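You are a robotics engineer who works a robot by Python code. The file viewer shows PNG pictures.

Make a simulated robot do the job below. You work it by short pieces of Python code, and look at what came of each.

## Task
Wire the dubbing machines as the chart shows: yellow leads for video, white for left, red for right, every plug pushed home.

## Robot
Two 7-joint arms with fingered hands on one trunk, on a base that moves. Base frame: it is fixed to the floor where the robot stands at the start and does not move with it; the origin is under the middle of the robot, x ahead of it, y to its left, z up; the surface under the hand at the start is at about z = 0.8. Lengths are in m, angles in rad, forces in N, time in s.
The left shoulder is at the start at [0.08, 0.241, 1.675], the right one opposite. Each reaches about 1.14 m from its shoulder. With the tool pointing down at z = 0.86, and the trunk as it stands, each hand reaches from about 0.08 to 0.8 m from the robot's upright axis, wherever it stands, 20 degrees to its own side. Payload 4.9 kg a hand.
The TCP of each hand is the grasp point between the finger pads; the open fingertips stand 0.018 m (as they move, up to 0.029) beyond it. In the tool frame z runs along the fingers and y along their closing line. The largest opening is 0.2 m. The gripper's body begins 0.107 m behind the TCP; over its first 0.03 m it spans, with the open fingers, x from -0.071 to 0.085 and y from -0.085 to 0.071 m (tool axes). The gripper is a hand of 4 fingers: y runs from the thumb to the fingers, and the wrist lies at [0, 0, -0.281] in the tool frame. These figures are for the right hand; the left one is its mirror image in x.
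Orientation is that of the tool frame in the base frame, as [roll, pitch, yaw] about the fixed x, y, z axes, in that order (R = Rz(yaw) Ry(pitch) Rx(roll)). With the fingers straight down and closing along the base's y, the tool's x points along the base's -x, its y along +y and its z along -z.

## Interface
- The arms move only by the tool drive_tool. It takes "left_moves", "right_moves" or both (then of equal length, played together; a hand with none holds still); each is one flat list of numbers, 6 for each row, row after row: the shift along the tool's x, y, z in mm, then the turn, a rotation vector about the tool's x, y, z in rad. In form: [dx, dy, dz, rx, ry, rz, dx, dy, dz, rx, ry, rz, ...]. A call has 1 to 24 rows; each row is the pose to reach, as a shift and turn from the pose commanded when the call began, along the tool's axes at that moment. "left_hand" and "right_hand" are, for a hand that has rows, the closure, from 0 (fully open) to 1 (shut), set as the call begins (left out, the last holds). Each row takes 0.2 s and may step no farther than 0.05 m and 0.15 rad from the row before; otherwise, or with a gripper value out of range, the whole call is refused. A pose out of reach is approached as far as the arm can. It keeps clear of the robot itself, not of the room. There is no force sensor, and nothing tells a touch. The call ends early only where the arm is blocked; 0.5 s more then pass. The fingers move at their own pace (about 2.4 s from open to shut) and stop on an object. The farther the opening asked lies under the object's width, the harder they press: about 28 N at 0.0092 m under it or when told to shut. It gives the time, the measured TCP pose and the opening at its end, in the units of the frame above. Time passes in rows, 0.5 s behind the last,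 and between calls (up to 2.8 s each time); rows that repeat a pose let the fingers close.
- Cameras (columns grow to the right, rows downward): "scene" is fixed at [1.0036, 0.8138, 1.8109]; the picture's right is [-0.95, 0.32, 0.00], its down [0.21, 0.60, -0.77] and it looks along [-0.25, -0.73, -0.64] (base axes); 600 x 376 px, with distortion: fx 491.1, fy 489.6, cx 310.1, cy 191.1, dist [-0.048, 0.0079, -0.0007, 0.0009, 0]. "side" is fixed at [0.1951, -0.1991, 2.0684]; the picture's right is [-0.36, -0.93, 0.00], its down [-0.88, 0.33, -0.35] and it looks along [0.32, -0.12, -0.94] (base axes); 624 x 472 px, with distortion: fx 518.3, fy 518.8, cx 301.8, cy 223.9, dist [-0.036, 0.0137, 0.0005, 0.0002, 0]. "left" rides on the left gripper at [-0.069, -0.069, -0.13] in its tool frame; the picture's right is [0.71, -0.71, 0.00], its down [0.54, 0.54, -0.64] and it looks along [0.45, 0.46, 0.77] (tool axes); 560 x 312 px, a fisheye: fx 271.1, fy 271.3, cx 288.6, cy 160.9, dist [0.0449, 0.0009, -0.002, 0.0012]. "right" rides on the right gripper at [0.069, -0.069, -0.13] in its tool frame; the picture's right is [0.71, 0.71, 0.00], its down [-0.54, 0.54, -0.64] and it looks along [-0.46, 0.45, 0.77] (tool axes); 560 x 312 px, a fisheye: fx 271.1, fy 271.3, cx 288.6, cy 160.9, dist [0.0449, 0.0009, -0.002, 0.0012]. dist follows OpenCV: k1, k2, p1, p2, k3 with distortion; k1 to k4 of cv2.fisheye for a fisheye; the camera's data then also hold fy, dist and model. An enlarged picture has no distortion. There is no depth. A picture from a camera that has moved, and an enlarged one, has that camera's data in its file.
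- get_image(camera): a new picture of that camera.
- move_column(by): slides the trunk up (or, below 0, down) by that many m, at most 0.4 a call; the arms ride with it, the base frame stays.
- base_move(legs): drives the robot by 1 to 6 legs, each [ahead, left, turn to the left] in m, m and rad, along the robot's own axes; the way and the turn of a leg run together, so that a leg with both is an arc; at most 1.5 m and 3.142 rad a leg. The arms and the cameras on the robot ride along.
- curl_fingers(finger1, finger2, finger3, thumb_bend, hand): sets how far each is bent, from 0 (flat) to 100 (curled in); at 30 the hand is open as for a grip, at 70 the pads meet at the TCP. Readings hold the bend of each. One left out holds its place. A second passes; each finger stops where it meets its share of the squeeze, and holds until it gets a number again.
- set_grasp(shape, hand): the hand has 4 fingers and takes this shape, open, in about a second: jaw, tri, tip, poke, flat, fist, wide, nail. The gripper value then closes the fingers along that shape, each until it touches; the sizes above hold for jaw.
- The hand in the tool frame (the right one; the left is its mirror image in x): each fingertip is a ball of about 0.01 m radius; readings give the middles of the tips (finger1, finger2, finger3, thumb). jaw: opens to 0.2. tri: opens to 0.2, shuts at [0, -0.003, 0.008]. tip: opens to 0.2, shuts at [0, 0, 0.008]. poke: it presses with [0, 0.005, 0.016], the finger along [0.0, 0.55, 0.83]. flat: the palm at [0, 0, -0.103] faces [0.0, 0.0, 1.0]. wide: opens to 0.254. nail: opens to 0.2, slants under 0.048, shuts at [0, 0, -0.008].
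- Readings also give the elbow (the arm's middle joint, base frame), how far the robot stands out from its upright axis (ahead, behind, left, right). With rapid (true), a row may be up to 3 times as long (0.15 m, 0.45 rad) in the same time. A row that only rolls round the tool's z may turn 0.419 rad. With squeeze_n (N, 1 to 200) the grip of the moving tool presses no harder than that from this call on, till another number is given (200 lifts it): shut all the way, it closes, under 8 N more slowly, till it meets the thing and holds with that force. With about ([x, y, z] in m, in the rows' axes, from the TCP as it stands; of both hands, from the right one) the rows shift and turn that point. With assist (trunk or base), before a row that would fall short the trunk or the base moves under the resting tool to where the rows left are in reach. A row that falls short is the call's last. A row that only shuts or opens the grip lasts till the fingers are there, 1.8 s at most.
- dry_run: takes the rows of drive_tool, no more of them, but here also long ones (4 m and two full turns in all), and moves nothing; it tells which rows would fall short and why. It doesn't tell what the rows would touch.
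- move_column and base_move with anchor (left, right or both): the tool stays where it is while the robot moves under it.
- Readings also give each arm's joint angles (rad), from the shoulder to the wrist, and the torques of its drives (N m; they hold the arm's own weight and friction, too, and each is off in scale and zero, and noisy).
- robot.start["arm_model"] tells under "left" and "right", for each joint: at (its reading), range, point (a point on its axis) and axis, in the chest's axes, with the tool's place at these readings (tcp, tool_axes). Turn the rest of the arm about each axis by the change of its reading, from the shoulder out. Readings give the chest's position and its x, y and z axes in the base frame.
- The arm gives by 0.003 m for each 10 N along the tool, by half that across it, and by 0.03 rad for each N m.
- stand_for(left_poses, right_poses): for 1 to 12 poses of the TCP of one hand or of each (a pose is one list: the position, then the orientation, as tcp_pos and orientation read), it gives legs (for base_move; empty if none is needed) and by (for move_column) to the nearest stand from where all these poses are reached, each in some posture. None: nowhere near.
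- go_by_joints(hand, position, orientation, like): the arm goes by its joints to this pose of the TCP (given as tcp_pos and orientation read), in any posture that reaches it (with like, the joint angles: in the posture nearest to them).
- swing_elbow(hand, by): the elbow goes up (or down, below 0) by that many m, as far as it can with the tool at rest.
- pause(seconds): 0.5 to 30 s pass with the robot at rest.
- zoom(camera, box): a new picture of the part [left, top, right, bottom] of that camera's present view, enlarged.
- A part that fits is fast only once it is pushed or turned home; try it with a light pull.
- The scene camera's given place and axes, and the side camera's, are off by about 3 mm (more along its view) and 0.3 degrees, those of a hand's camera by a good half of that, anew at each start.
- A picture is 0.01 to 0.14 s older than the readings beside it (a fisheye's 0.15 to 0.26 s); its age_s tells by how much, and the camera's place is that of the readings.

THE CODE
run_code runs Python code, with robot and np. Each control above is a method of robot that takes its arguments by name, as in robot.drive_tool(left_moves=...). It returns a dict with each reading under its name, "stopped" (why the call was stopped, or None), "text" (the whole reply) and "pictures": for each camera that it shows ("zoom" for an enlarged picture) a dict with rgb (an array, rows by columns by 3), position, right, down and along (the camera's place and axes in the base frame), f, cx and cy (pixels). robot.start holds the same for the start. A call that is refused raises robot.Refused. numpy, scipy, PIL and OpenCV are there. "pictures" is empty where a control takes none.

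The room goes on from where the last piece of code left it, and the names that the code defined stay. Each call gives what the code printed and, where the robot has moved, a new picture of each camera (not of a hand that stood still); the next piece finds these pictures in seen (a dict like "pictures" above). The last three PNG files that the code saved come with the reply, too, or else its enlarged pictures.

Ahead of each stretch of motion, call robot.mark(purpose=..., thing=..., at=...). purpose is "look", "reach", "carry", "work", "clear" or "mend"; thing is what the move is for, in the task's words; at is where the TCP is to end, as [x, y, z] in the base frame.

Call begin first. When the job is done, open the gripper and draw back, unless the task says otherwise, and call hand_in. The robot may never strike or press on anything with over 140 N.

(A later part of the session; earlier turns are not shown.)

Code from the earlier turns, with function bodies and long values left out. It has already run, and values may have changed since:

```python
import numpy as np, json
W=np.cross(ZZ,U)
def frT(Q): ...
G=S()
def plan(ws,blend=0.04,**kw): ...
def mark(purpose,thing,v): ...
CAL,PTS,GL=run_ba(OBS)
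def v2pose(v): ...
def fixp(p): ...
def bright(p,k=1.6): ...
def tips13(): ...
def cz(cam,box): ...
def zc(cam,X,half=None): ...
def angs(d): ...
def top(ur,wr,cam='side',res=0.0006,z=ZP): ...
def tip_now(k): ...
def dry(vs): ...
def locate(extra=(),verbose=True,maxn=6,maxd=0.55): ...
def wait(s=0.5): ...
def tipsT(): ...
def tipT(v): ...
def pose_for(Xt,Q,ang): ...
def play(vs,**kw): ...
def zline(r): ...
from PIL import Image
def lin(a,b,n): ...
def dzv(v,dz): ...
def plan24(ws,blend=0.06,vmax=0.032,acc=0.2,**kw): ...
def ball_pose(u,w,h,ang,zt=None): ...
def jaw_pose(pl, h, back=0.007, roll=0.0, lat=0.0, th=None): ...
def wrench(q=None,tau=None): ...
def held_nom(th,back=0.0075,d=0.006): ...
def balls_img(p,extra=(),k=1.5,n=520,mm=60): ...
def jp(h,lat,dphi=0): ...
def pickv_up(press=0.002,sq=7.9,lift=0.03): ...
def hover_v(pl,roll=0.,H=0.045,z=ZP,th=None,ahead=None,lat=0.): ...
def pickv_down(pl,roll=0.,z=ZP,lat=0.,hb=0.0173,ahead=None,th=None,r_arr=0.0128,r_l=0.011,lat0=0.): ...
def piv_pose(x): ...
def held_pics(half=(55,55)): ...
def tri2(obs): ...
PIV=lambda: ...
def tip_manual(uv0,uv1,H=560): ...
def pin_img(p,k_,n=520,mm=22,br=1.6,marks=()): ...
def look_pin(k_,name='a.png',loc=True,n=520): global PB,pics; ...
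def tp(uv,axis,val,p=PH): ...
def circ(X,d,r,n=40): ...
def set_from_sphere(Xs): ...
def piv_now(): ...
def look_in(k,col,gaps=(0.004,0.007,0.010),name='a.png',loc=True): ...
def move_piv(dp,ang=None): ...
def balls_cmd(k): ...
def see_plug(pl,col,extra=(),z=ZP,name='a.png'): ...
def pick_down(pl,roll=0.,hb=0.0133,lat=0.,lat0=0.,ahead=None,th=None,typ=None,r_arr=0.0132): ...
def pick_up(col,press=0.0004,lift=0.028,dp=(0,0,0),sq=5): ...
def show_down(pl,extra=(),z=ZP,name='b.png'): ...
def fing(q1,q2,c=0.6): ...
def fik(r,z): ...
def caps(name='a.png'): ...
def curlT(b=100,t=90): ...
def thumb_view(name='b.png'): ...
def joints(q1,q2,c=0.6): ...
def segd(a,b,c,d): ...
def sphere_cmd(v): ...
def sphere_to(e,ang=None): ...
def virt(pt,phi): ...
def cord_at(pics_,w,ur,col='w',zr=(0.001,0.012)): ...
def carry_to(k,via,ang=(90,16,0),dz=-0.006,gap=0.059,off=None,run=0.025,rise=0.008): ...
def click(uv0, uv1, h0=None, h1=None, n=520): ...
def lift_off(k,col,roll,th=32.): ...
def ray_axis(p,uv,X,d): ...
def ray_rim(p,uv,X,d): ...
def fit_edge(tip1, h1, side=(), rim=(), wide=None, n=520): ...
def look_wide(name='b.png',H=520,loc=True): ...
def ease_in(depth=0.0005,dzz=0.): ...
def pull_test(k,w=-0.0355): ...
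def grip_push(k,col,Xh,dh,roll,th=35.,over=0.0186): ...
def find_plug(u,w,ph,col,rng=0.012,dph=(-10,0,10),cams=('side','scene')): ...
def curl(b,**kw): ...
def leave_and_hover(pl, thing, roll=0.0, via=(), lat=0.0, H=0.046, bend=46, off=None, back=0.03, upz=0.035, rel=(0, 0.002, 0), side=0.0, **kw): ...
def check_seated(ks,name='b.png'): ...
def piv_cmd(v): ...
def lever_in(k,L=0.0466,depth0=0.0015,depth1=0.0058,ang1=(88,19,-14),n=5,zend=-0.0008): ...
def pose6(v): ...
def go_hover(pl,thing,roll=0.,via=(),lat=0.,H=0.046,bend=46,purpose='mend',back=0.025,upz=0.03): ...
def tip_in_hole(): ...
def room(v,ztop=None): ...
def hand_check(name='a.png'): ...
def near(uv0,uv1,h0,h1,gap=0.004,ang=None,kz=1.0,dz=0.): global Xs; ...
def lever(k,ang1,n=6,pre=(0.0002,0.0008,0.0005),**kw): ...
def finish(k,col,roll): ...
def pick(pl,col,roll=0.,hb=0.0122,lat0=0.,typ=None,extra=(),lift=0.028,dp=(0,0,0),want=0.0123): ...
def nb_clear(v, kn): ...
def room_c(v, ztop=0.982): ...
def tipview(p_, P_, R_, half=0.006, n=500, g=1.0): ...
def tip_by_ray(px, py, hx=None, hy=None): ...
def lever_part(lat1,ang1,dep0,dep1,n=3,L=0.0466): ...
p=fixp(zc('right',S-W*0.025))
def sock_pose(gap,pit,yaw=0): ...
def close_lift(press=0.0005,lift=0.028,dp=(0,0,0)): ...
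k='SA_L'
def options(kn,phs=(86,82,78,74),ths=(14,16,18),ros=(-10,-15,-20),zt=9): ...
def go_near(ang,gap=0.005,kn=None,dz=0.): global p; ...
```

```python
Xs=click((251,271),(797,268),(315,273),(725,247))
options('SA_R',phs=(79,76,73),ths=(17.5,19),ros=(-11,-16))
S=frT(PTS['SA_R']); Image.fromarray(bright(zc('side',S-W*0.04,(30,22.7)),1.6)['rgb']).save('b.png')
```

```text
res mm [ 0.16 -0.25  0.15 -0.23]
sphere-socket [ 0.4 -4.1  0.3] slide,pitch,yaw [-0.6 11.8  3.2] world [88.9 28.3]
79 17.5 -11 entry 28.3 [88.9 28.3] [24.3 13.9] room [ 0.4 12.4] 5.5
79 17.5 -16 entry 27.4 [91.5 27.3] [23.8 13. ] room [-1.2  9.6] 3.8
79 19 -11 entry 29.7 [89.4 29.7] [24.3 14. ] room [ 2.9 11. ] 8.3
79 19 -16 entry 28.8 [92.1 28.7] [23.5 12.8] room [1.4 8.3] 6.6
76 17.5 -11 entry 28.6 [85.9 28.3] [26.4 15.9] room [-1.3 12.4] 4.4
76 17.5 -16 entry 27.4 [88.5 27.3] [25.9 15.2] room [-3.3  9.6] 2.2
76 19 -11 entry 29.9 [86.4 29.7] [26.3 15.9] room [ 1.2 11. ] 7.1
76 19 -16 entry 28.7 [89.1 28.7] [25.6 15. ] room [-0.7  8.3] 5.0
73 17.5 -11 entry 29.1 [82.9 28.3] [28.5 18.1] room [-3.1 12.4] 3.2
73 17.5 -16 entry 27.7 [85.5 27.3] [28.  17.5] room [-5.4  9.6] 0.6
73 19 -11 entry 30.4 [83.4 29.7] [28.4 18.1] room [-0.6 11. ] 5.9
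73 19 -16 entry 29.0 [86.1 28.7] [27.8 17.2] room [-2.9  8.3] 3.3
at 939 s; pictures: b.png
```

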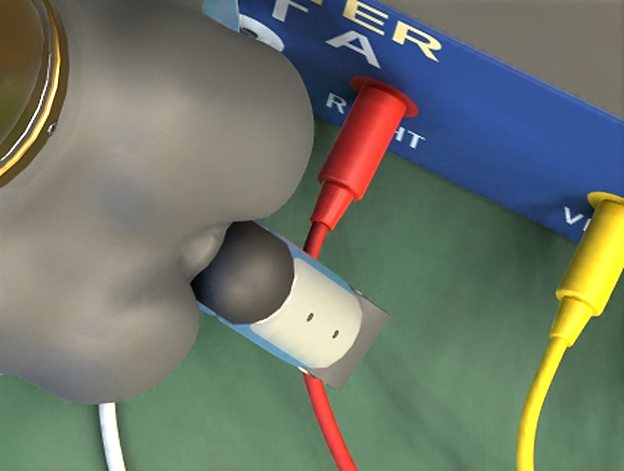

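```python
go_near((76,18.5,-13),gap=0.0016,kn='SA_R',dz=0.0003)
```

```text
[18.0, 17.8, 17.6, 17.5, 17.4]
room [ 1.7 10.6]
t 940.1  | cmd [ 0.3191 -0.0371  0.8132] [ 76.   18.5 -13. ] | m-c [ 4.2 -0.5 -1.6] | r,z,x,y [10.  -9.8  1.1 -0. ] | F [ 0.5 -0.  -0.5]
([0.0111, -0.0001, -0.0094], [-0.009, 0.0, -0.0102])
locate ['SA_V', 'SA_L'] true-meas [0.2 0.3 0.1] true-cmd [ 4.3 -0.2 -1.5] [ 0.13  0.21 -0.  ] res mm 0.11
tip-socket mm [-0.1  0.3  0.3] [87.2 28.8]
at 940 s; pictures: scene, right, side, b.png, a.png
```

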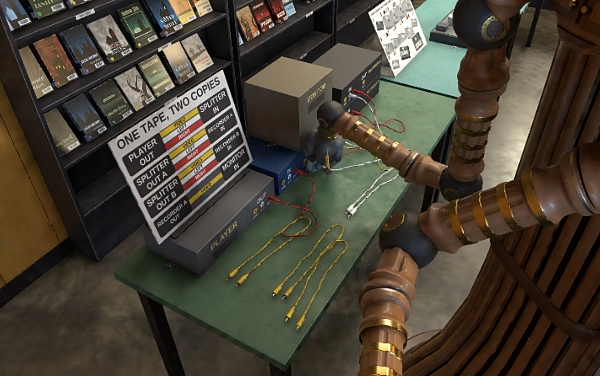

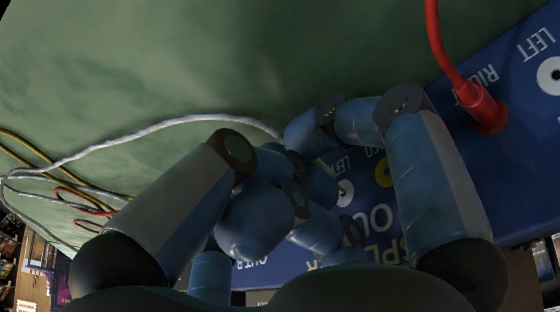

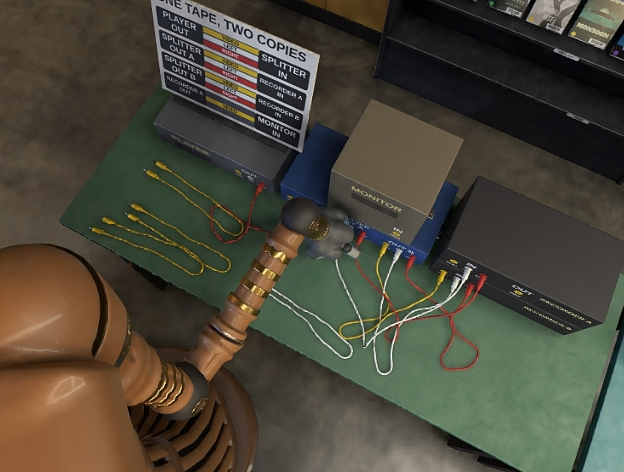

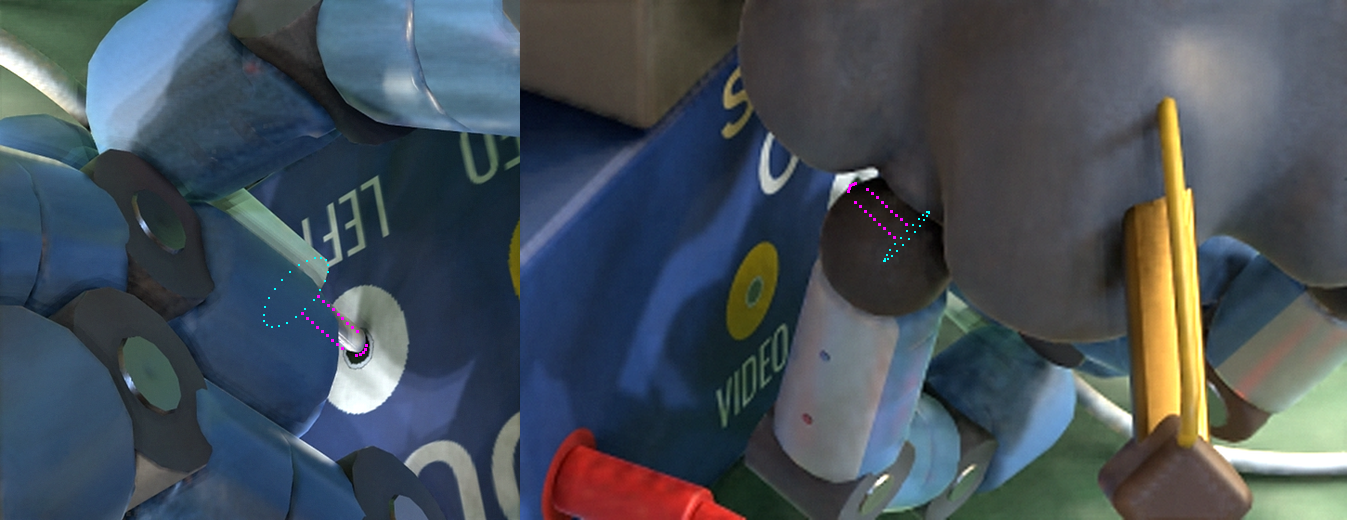

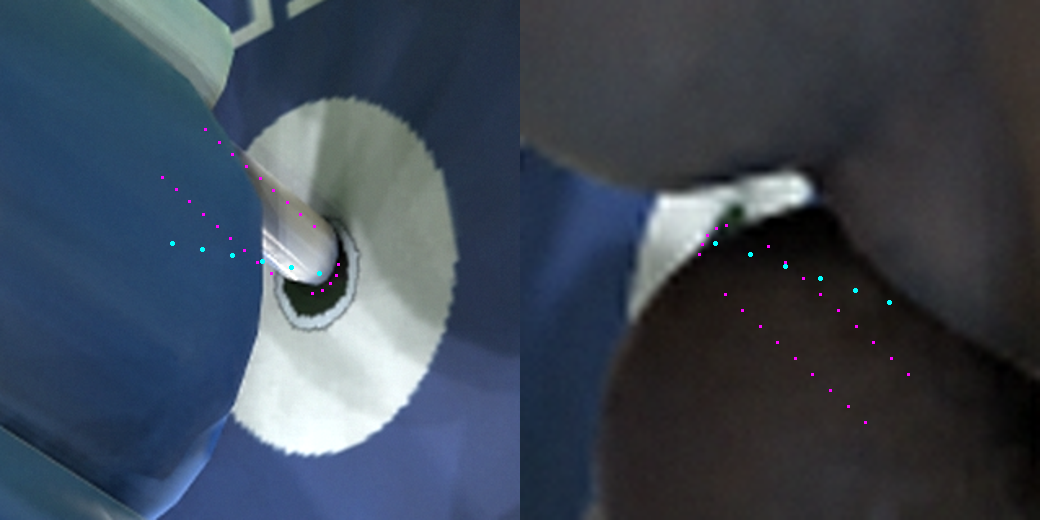

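```python
v=G.c.copy(); v[:3]+=[0.0,0.0017,0.0010]
mark('carry',G.thing,v); play([(G.c+v)/2,v,v]); print(tips13())
look_pin(k); tip_now(k); print(np.round(piv_now()*1000,1),G.r['right_fingertips'])
```

```text
t 940.7  | cmd [ 0.3191 -0.0354  0.8142] [ 76.   18.5 -13. ] | m-c [ 3.6 -0.6 -1.3] | r,z,x,y [10.  -9.8  1.1 -0. ] | F [ 0.3  0.7 -0. ]
([0.0111, -0.0001, -0.0094], [-0.009, 0.0, -0.0102])
locate ['SA_V', 'SA_L'] true-meas [ 0.9 -0.4 -0.7] true-cmd [ 4.5 -1.  -1.9] [ 0.13  0.21 -0.01] res mm 0.23
tip-socket mm [0.1 1.2 0.9] [87.2 28.8]
[ -2.  -40.3 -22. ] [[0.0111, -0.0001, -0.0094], [0.0006, -0.0199, -0.0742], [-0.009, 0.0, -0.0102], [-0.0002, 0.025, -0.0279]]
at 941 s; pictures: scene, side, a.png
```

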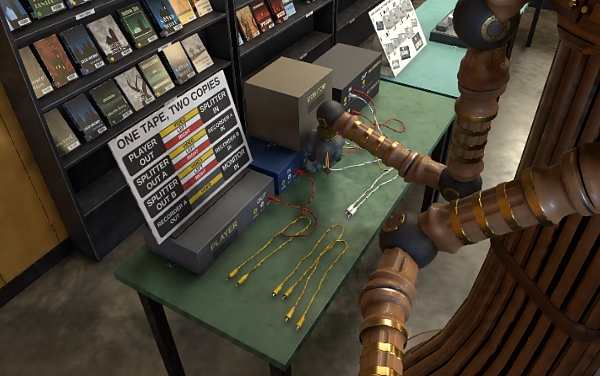

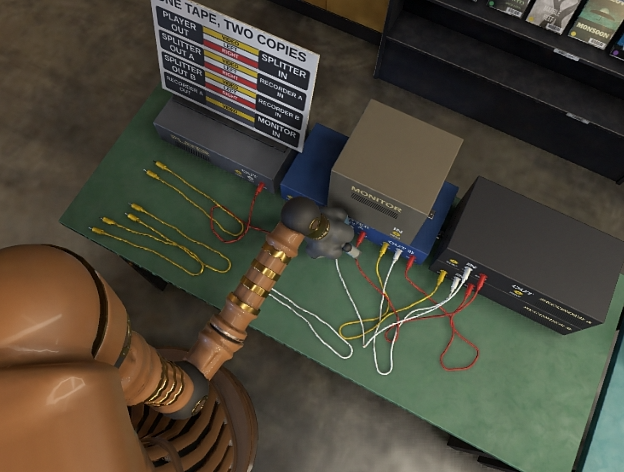

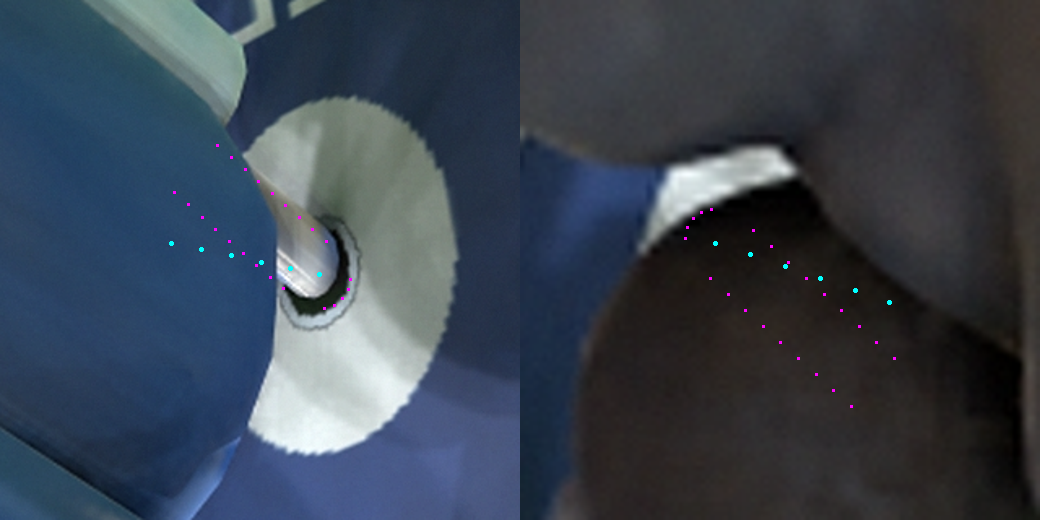

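```python
def lever2(kn,ang1=(87,19,-16),dep0=0.0010,dep1=0.0042,dep2=0.0058,n=7,L=0.0466,zend=-0.0008):
    off=G.t-G.c; off[3:]=0; G.off=off; a0=G.c[3:].copy(); p0=piv_cmd(G.c); vs=[]
    d_=p0[1]+np.sqrt(L*L-p0[0]**2-p0[2]**2); print('pivot',np.round(p0*1000,1),'depth now',round(d_*1000,1))
    for s in np.linspace(0,1,n+1):
        if s==0 and d_>dep0-0.0003: continue
        s2=s*s; lat=np.array([p0[0]*(1-s2),p0[2]*(1-s)+zend*s+(0.0004 if s==0 else 0)]); w=dep0+(dep1-dep0)*s-np.sqrt(L*L-lat@lat)
        vs.append(pose_for(PIV(),PTS[k]+[lat[0],w,lat[1]],a0+(np.array(ang1)-a0)*[s2,s,min(1,1.5*s)])-off)
    e=vs[-1].copy(); e[1]+=dep2-dep1; vs+=[(vs[-1]+e)/2,e]
    print([(float(nb_clear(x,kn)[1]) if kn else 0,float(room(x)[0])) for x in vs])
    mark('carry',G.thing,e); play(vs); print(tips13()); look_pin(k); print('pivot',np.round(piv_now()*1000,1))
lever2('SA_R')
```

```text
pivot [ -2.  -40.3 -22. ] depth now 0.8
[(16.3, 0.5), (16.8, 1.5), (17.4, 2.7), (18.3, 3.9), (19.2, 5.3), (20.1, 7.0), (21.2, 8.6), (20.9, 7.8), (20.5, 7.0)]
t 942.8  | cmd [ 0.3211 -0.0356  0.8354] [ 87.  19. -16.] | m-c [ 3.8 -1.7 -1.5] | r,z,x,y [11.3 -9.1  0.6 -0.9] | F [ 0.5  2.4 -0. ]
([0.0119, -0.0012, -0.0096], [-0.0107, -0.0007, -0.0087])
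locate ['SI_L', 'SA_V', 'SA_L', 'M_V'] true-meas [ 0.4 -0.9  0.9] true-cmd [ 4.2 -2.7 -0.6] [-0.09 -0.07 -0.21] res mm 0.26
pivot [ -0.3 -42.4   0.5]
at 943 s; pictures: scene, right, side, a.png
```

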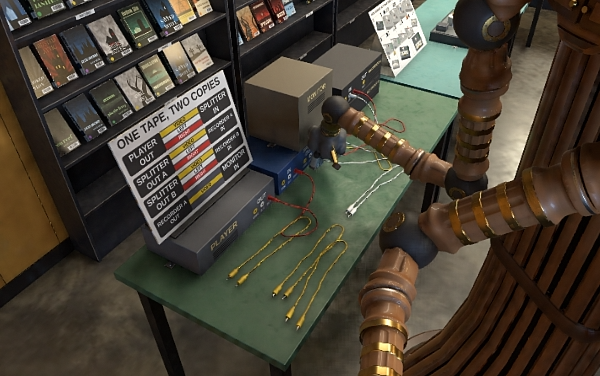

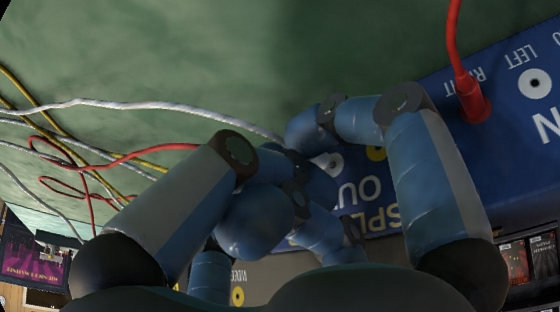

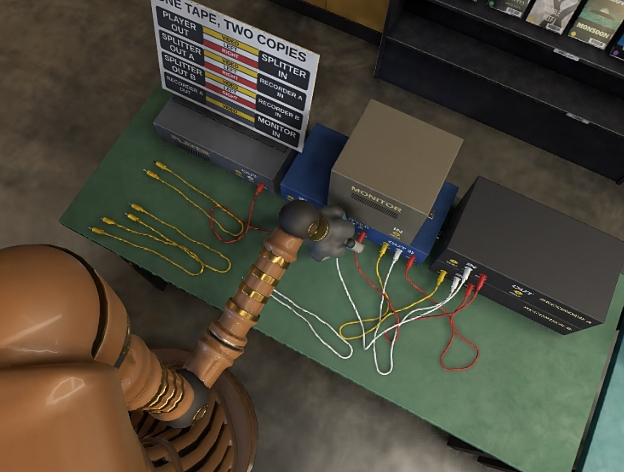

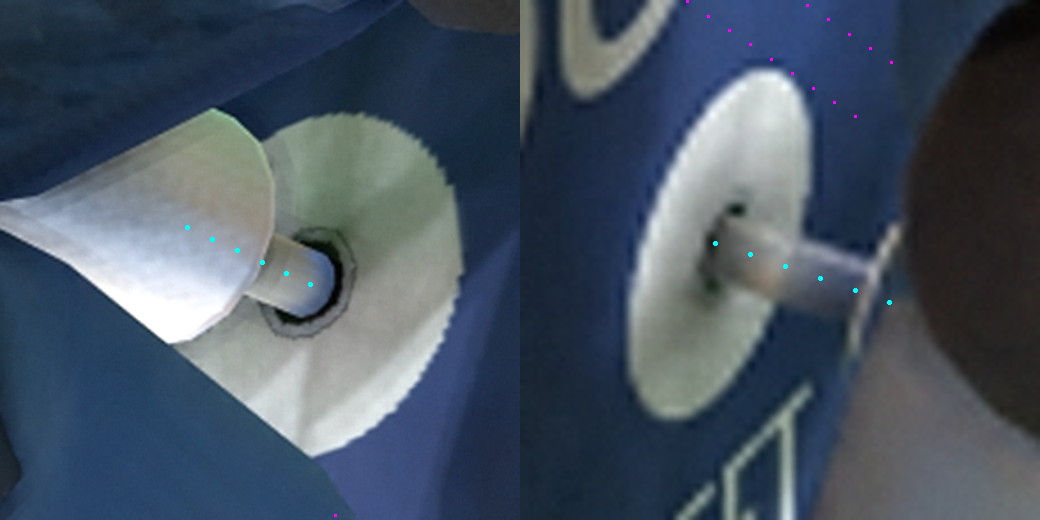

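```python
ok=finish(k,'w',-14); print(ok)
```

```text
t 944.6  | cmd [ 0.3199 -0.0404  0.853 ] [ 90.  32. -14.] | m-c [ 3.6 -1.4 -0. ] | r,z,x,y [  9.4 -10.4   0.6  -0.2] | F [ 0.   0.1 -0. ]
curl 65.5 t 945.8  | cmd [ 0.3199 -0.0404  0.853 ] [ 90.  32. -14.] | m-c [ 3.4 -1.2 -0. ] | r,z,x,y [17.5  3.  -0.9  0.1] | F [ 0.6  0.6 -0.9]
[[0.0166, 0.0004, 0.0016], [-0.0001, -0.0249, -0.0716], [-0.0184, -0.0002, 0.0044], [-0.0003, 0.0241, -0.0274]]
locate ['SI_L', 'SI_V', 'M_V'] true-meas [ 0.5 -0.4 -0.8] true-cmd [ 3.9 -1.6 -0.9] [ 0.12 -0.18  0.03] res mm 0.08
gap mm 11.3 pitch 9.7 yaw 4.8 score 0.29
relief in tool [  1.9 -11.4  29.6] tips [-0.0005 -0.0482  0.021 ]
grip at [  3.6 -43.7  -8. ]
t 947.5  | cmd [ 0.3239 -0.0384  0.8278] [ 94.8  37.  -14. ] | m-c [ 3.9 -1.8  0.5] | r,z,x,y [21.8  8.4 -0.2 -0.1] | F [ 1.2  0.9 -2.8]
locate ['SA_L', 'SI_L', 'SI_V', 'M_V'] true-meas [ 0.2  0.1 -0.1] true-cmd [ 4.1 -1.7  0.4] [0.08 0.12 0.  ] res mm 0.1
miss [-0.2  0.2 -0.6]
curl 70 t 948.4  | cmd [ 0.3239 -0.0384  0.8278] [ 94.8  37.  -14. ] | m-c [ 4.3 -0.7 -2.1] | r,z,x,y [12.4  8.2 -2.7 -0.9] | F [-0.1 -1.   1.1]
curl 100 t 949.5  | cmd [ 0.3239 -0.0384  0.8278] [ 94.8  37.  -14. ] | m-c [ 4.3 -0.9 -2.1] | r,z,x,y [10.1  5.6 -2.   0.8] | F [ 0.3 -0.   0.9]
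([0.0081, 0.0017, 0.0064], [-0.0121, -0.0001, 0.0048])
t 951.1  | cmd [ 0.319  -0.0252  0.8386] [ 90.  35. -14.] | m-c [ 6.1 -5.2 -1.3] | r,z,x,y [ 5.2  3.3 -2.4 -4. ] | F [-1.2 10.4  0. ]
([0.0028, -0.0051, 0.0037], [-0.0077, -0.0029, 0.0028])
locate ['SI_L', 'M_V'] true-meas [ 0.6 -0.8 -0.7] true-cmd [ 6.7 -6.  -2. ] [-0.08  0.05  0.07] res mm 0.06
balls [  3.5 -40.9   3.2]
t 952.4  | cmd [ 0.3164 -0.0133  0.8399] [ 90.  35. -14.] | m-c [ 8.2 -8.1 -2.4] | r,z,x,y [ 6.1  3.4 -3.  -6.8] | F [-4.5 15.6  3.7]
([0.0031, -0.0073, 0.0025], [-0.0091, -0.0063, 0.0044])
locate ['SI_L'] true-meas [-0.7 -0.2 -0. ] true-cmd [ 7.6 -8.3 -2.5] [-0.05 -0.19 -0.09] res mm 0.03
balls [  2.7 -33.4   2.5]
t 953.8  | cmd [ 0.3204 -0.0315  0.8351] [ 90.  35. -14.] | m-c [ 3.9 -0.6 -1.8] | r,z,x,y [ 5.7  3.2 -2.3  0.5] | F [ 0.3  0.7 -0.4]
([0.0034, -0.0011, 0.0041], [-0.008, 0.0021, 0.0023])
True
at 954 s; pictures: scene, right, side, a.png
```

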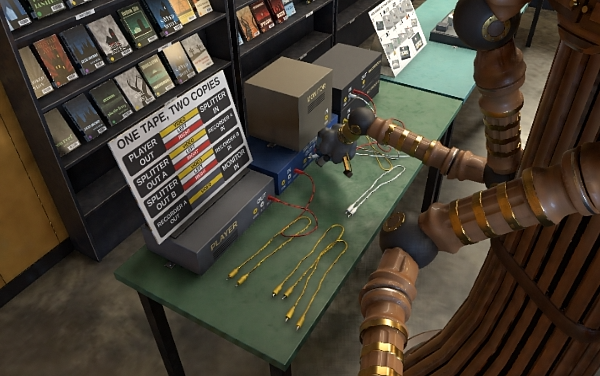

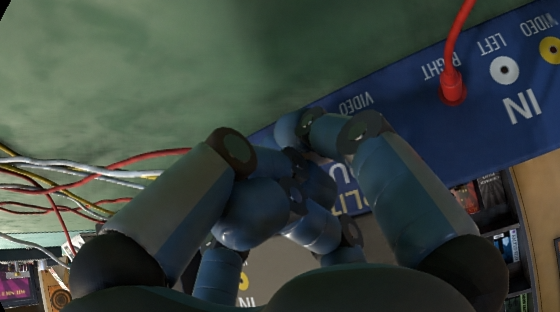

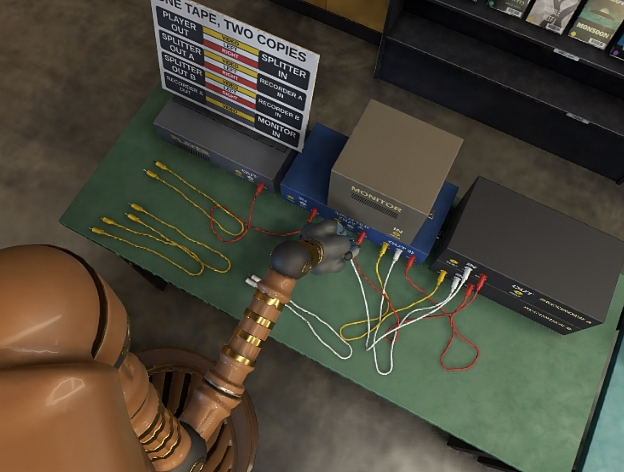

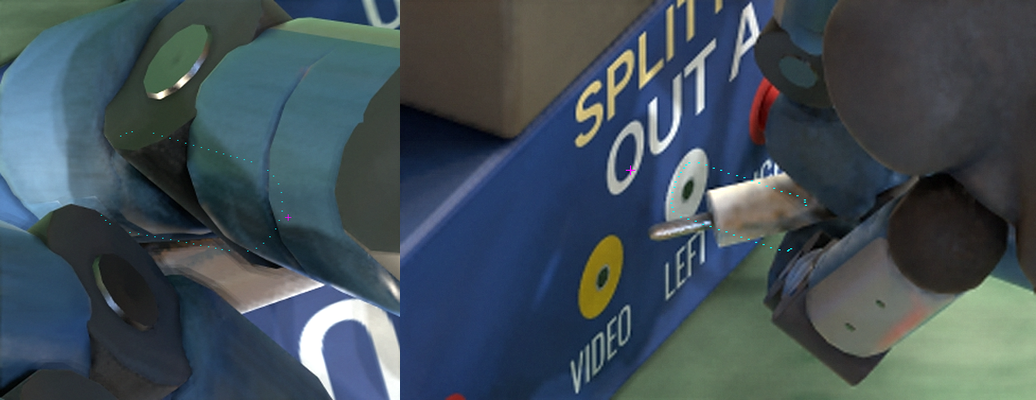

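```python
print(G.r['right_fingertips'],G.c)
S=frT(PTS[k]); locate()
p=fixp(zc('right',S-W*0.02,(70,70))); z=zc('scene',S-W*0.025,(22,13.8)); sd=zc('side',S-W*0.04,(40,30.2))
Image.fromarray(bright(p,2.0)['rgb']).resize((840,840),Image.LANCZOS).save('a.png')
Image.fromarray(bright(z,1.8)['rgb']).resize((1200,752),Image.LANCZOS).save('b.png')
Image.fromarray(bright(sd,1.6)['rgb']).save('c.png')
```

```text
[[0.0034, -0.0011, 0.0041], [0.0, -0.0242, -0.0711], [-0.008, 0.0021, 0.0023], [-0.0001, 0.0229, -0.027]] [  0.3204  -0.0315   0.8351  90.      35.     -14.    ]
locate ['SI_L', 'M_V'] true-meas [ 0.1 -1.3  0.6] true-cmd [ 3.9 -1.9 -1.3] [0.2  0.24 0.13] res mm 0.12
at 954 s; pictures: a.png, b.png, c.png
```

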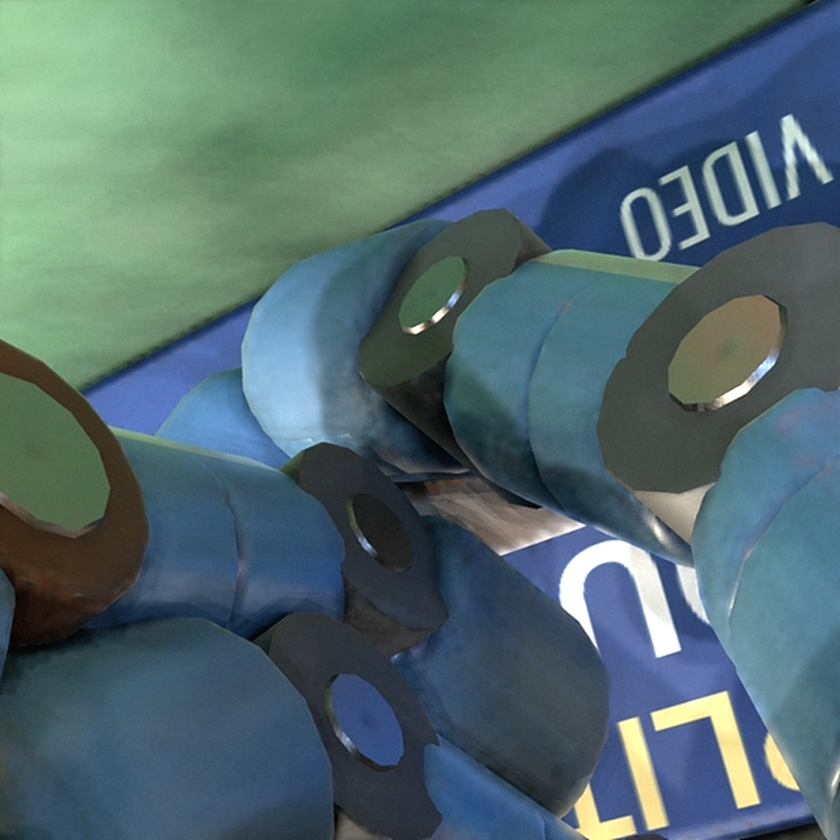

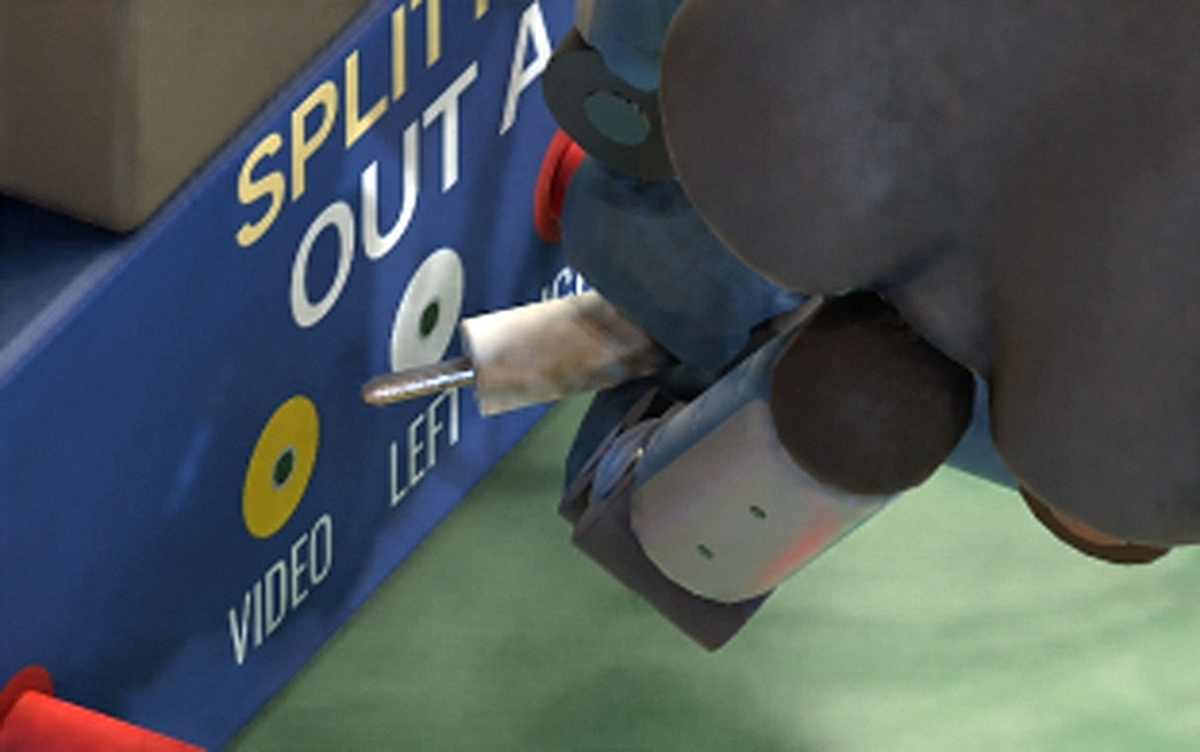

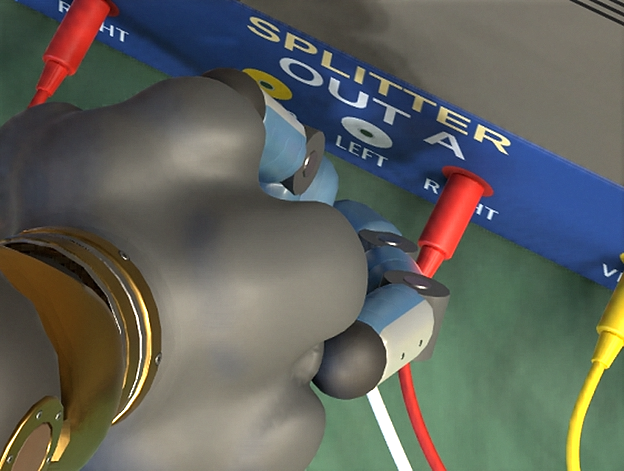

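```python
tg=np.array([0.272,-0.135,0.818,105,6,0.])
vs=plan24([np.array([0.315,-0.058,0.845,90,33,-12.]),np.array([0.29,-0.11,0.845,98,16,-4.]),tg],blend=0.03,vmax=0.02,wmax=0.1)
print(len(vs))
if dry(vs):
    mark('mend',G.thing+', set down to grip anew',tg); play(vs); print(tips13())
X=frT([0.27,-0.12,0.81]); Image.fromarray(bright(zc('scene',X,(30,18.8)),1.6)['rgb']).resize((1000,627),Image.LANCZOS).save('a.png')
```

```text
12
every row is in reach
t 956.8  | cmd [ 0.272 -0.135  0.818] [105.   6.   0.] | m-c [ 5.1 -1.3 -1.4] | r,z,x,y [ 5.7  3.2 -2.3  0.5] | F [ 0.  -0.1 -0.4]
([0.0034, -0.0011, 0.0041], [-0.008, 0.0021, 0.0023])
at 957 s; pictures: scene, right, side, a.png
```

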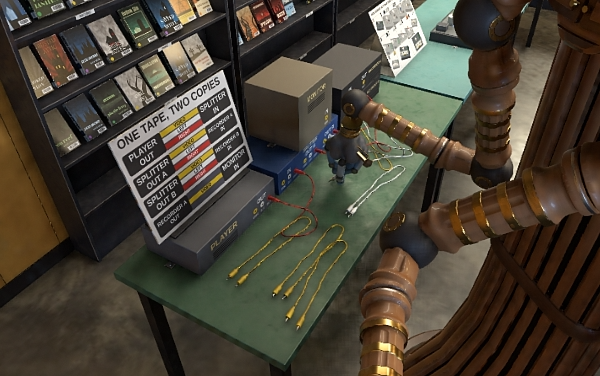

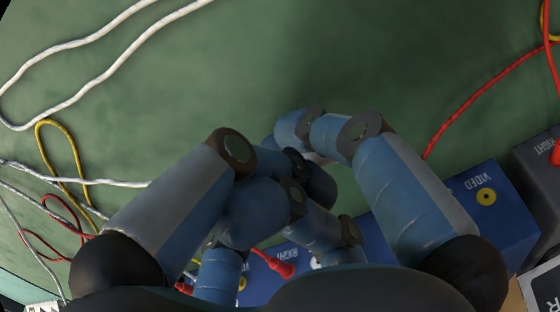

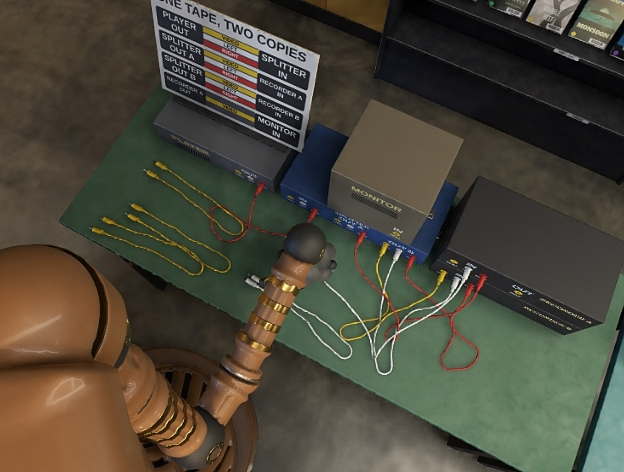

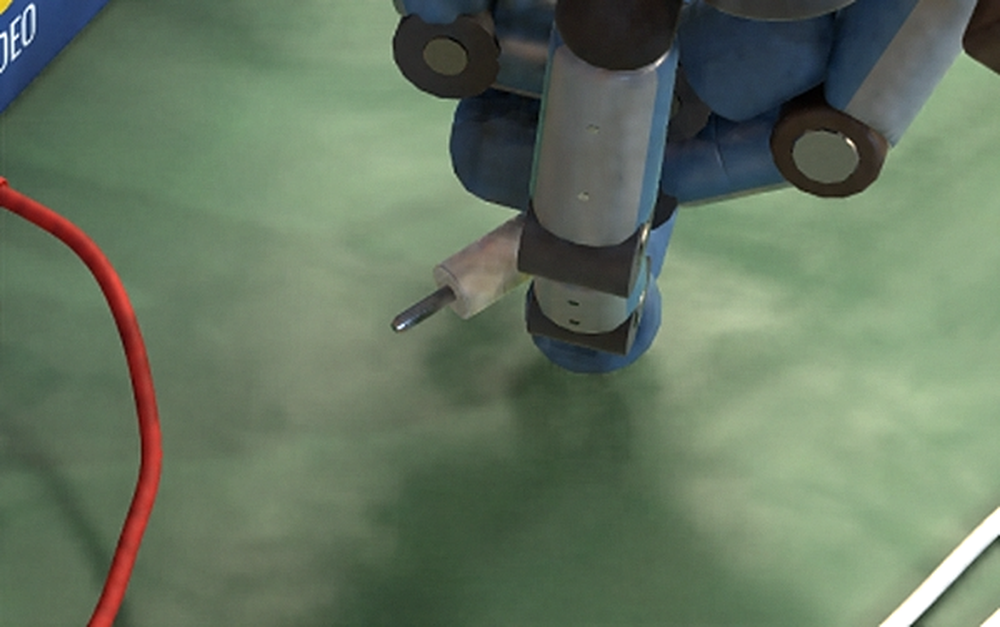

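```python
v=dzv(G.c,-0.001); play([v],squeeze_n=7.9); curl(46); wait(0.8)
print(tips13())
X=frT([0.27,-0.12,0.81]); Image.fromarray(bright(zc('scene',X,(30,18.8)),1.6)['rgb']).resize((1000,627),Image.LANCZOS).save('a.png')
```

```text
t 957.4  | cmd [ 0.272 -0.135  0.817] [105.   6.   0.] | m-c [ 4.  -1.9 -1. ] | r,z,x,y [ 5.7  3.2 -2.3  0.5] | F [ 0.1 -0.  -0.1]
curl 46 t 958.7  | cmd [ 0.272 -0.135  0.817] [105.   6.   0.] | m-c [ 4.  -1.9 -0.9] | r,z,x,y [12.6  3.6 -2.9  0.5] | F [ 0.2  0.  -0.2]
t 959.8  | cmd [ 0.272 -0.135  0.817] [105.   6.   0.] | m-c [ 4.  -1.9 -0.9] | r,z,x,y [18.8  3.9 -3.4 -0.2] | F [ 0.2 -0.1 -0.1]
([0.0154, 0.0003, 0.0038], [-0.0221, -0.0007, 0.004])
at 961 s; pictures: scene, side, a.png
```

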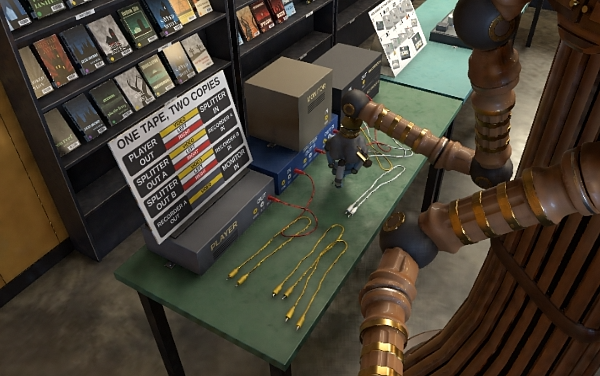

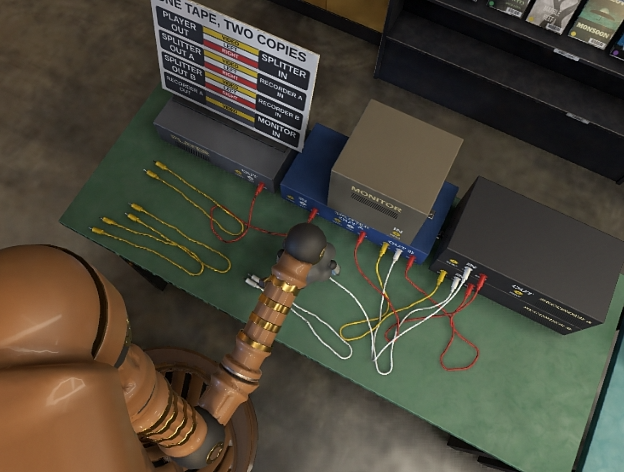

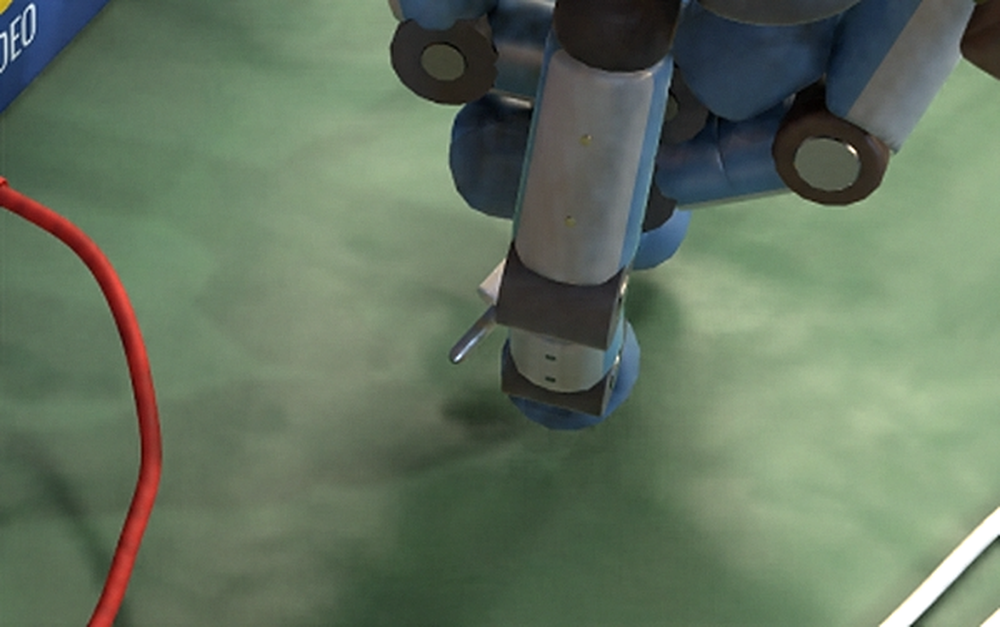

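```python
a=G.c.copy(); a[2]+=0.006; a[3]=125; a[4]=4
b=G.c.copy(); b[2]=0.836; b[3]=140; b[4]=2
mark('mend',G.thing+', set down to grip anew',b)
play(plan([a,b],blend=0.01,vmax=0.01,wmax=0.1),squeeze_n=200); print(tips13())
X=frT([0.27,-0.12,0.81]); Image.fromarray(bright(zc('scene',X,(30,18.8)),1.6)['rgb']).resize((1000,627),Image.LANCZOS).save('a.png')
```

```text
t 964.2  | cmd [ 0.272 -0.135  0.836] [140.   2.   0.] | m-c [ 3.1 -2.  -0.5] | r,z,x,y [70.4  7.9  0.   0. ] | F [ 0.2 -0.2 -0.7]
([0.0704, -0.0004, 0.0084], [-0.0704, 0.0004, 0.0074])
at 965 s; pictures: scene, right, side, a.png
```

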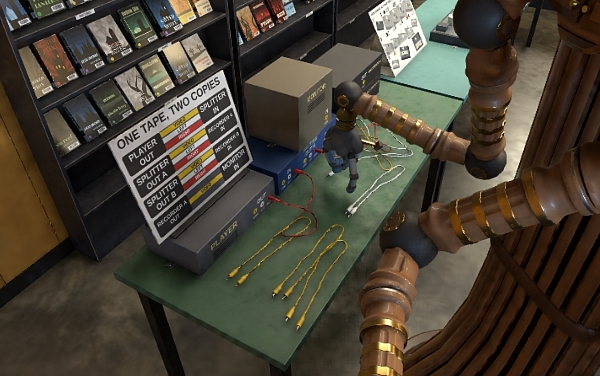

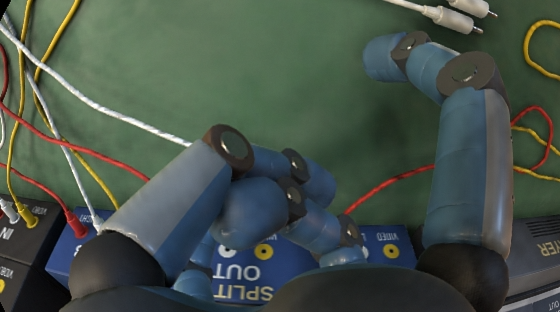

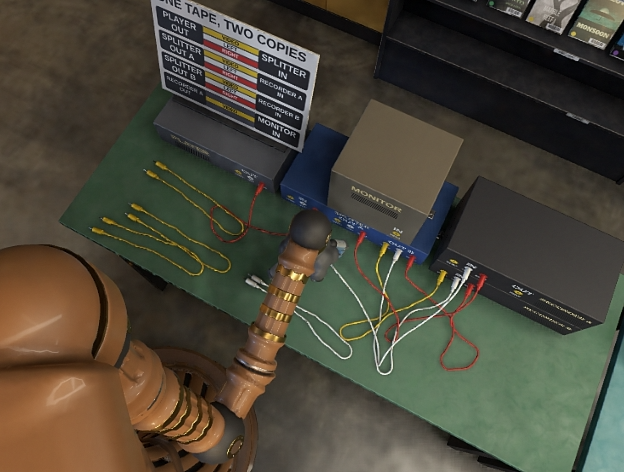

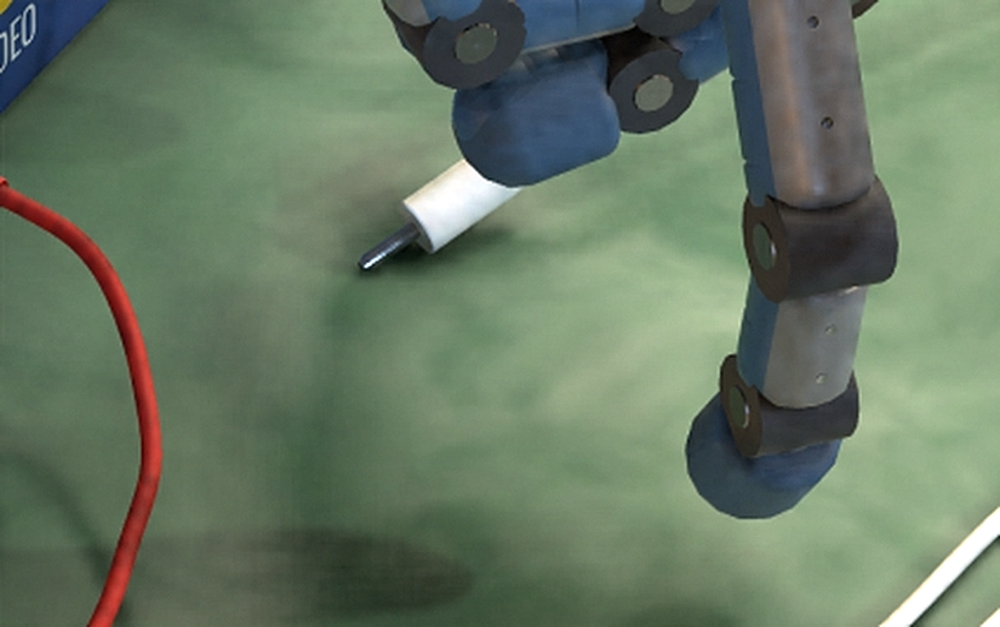

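```python
top((0.20,0.42),(-0.22,0.0),cam='side',res=0.0004).save('a.png')
top((0.20,0.42),(-0.22,0.0),cam='scene',res=0.0004).save('b.png')
print(tipsT(),G.r['right_fingertips'])
```

```text
[array([ 0.2561, -0.0337,  0.0168]), array([ 0.3925, -0.0332,  0.0518])] [[0.0704, -0.0004, 0.0084], [-0.0004, -0.0247, -0.0713], [-0.0704, 0.0004, 0.0074], [-0.0001, 0.0227, -0.0256]]
at 970 s; pictures: a.png, b.png
```

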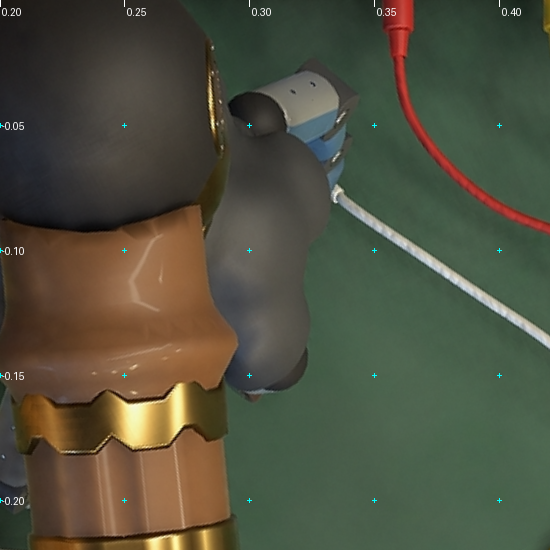

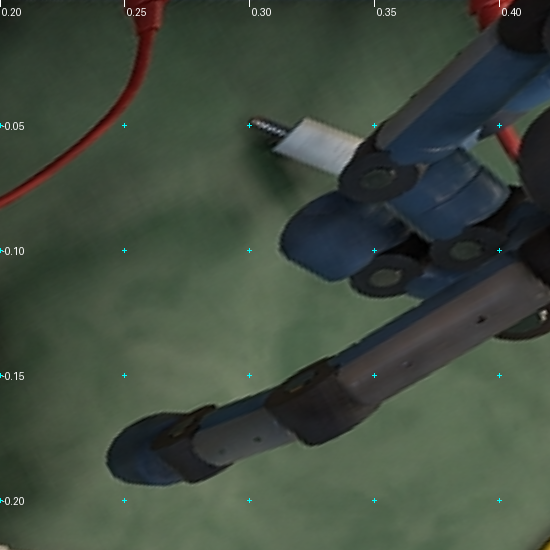

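```python
locate(); print(tipsT())
X=frT([0.325,-0.07,0.815])
Image.fromarray(bright(zc('side',X,(20,15.1)),1.6)['rgb']).save('a.png')
Image.fromarray(bright(zc('scene',X,(20,12.5)),1.6)['rgb']).save('b.png')
Image.fromarray(bright(cz('right',[120,100,330,312]),2)['rgb']).save('c.png')
```

```text
locate ['SA_V', 'SA_L', 'SI_V'] true-meas [ 0.7 -0.1 -0.2] true-cmd [ 3.8 -2.1 -0.7] [ 0.17  0.11 -0.25] res mm 0.12
[array([ 0.231 , -0.1914,  0.0349]), array([ 0.3206, -0.0828,  0.0366])]
at 981 s; pictures: a.png, b.png, c.png
```

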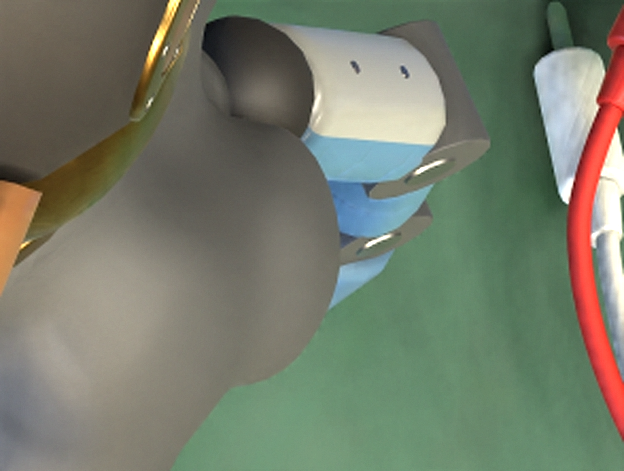

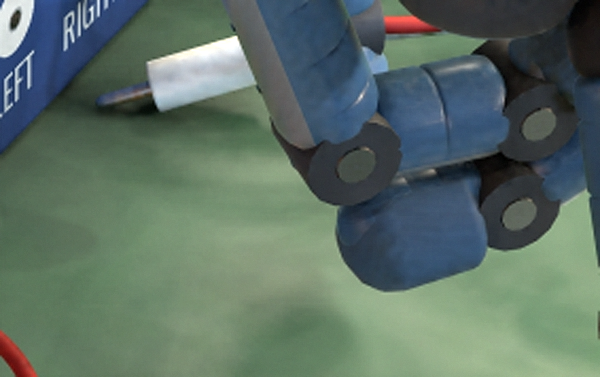

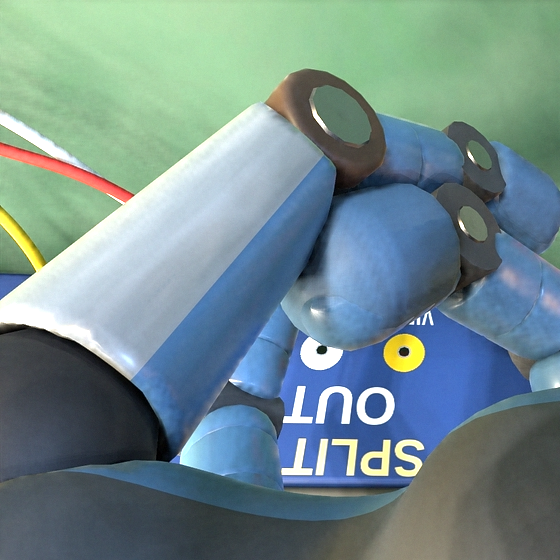

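```python
top((0.25,0.66),(-0.34,0.02),cam='side',res=0.0005).save('a.png')
X=frT([0.36,-0.06,0.815])
Image.fromarray(bright(zc('side',X,(40,30.2)),1.4)['rgb']).save('c.png')
Image.fromarray(bright(zc('scene',X,(40,25)),1.6)['rgb']).resize((1000,627),Image.LANCZOS).save('b.png')
```

```text
at 986 s; pictures: a.png, c.png, b.png
```

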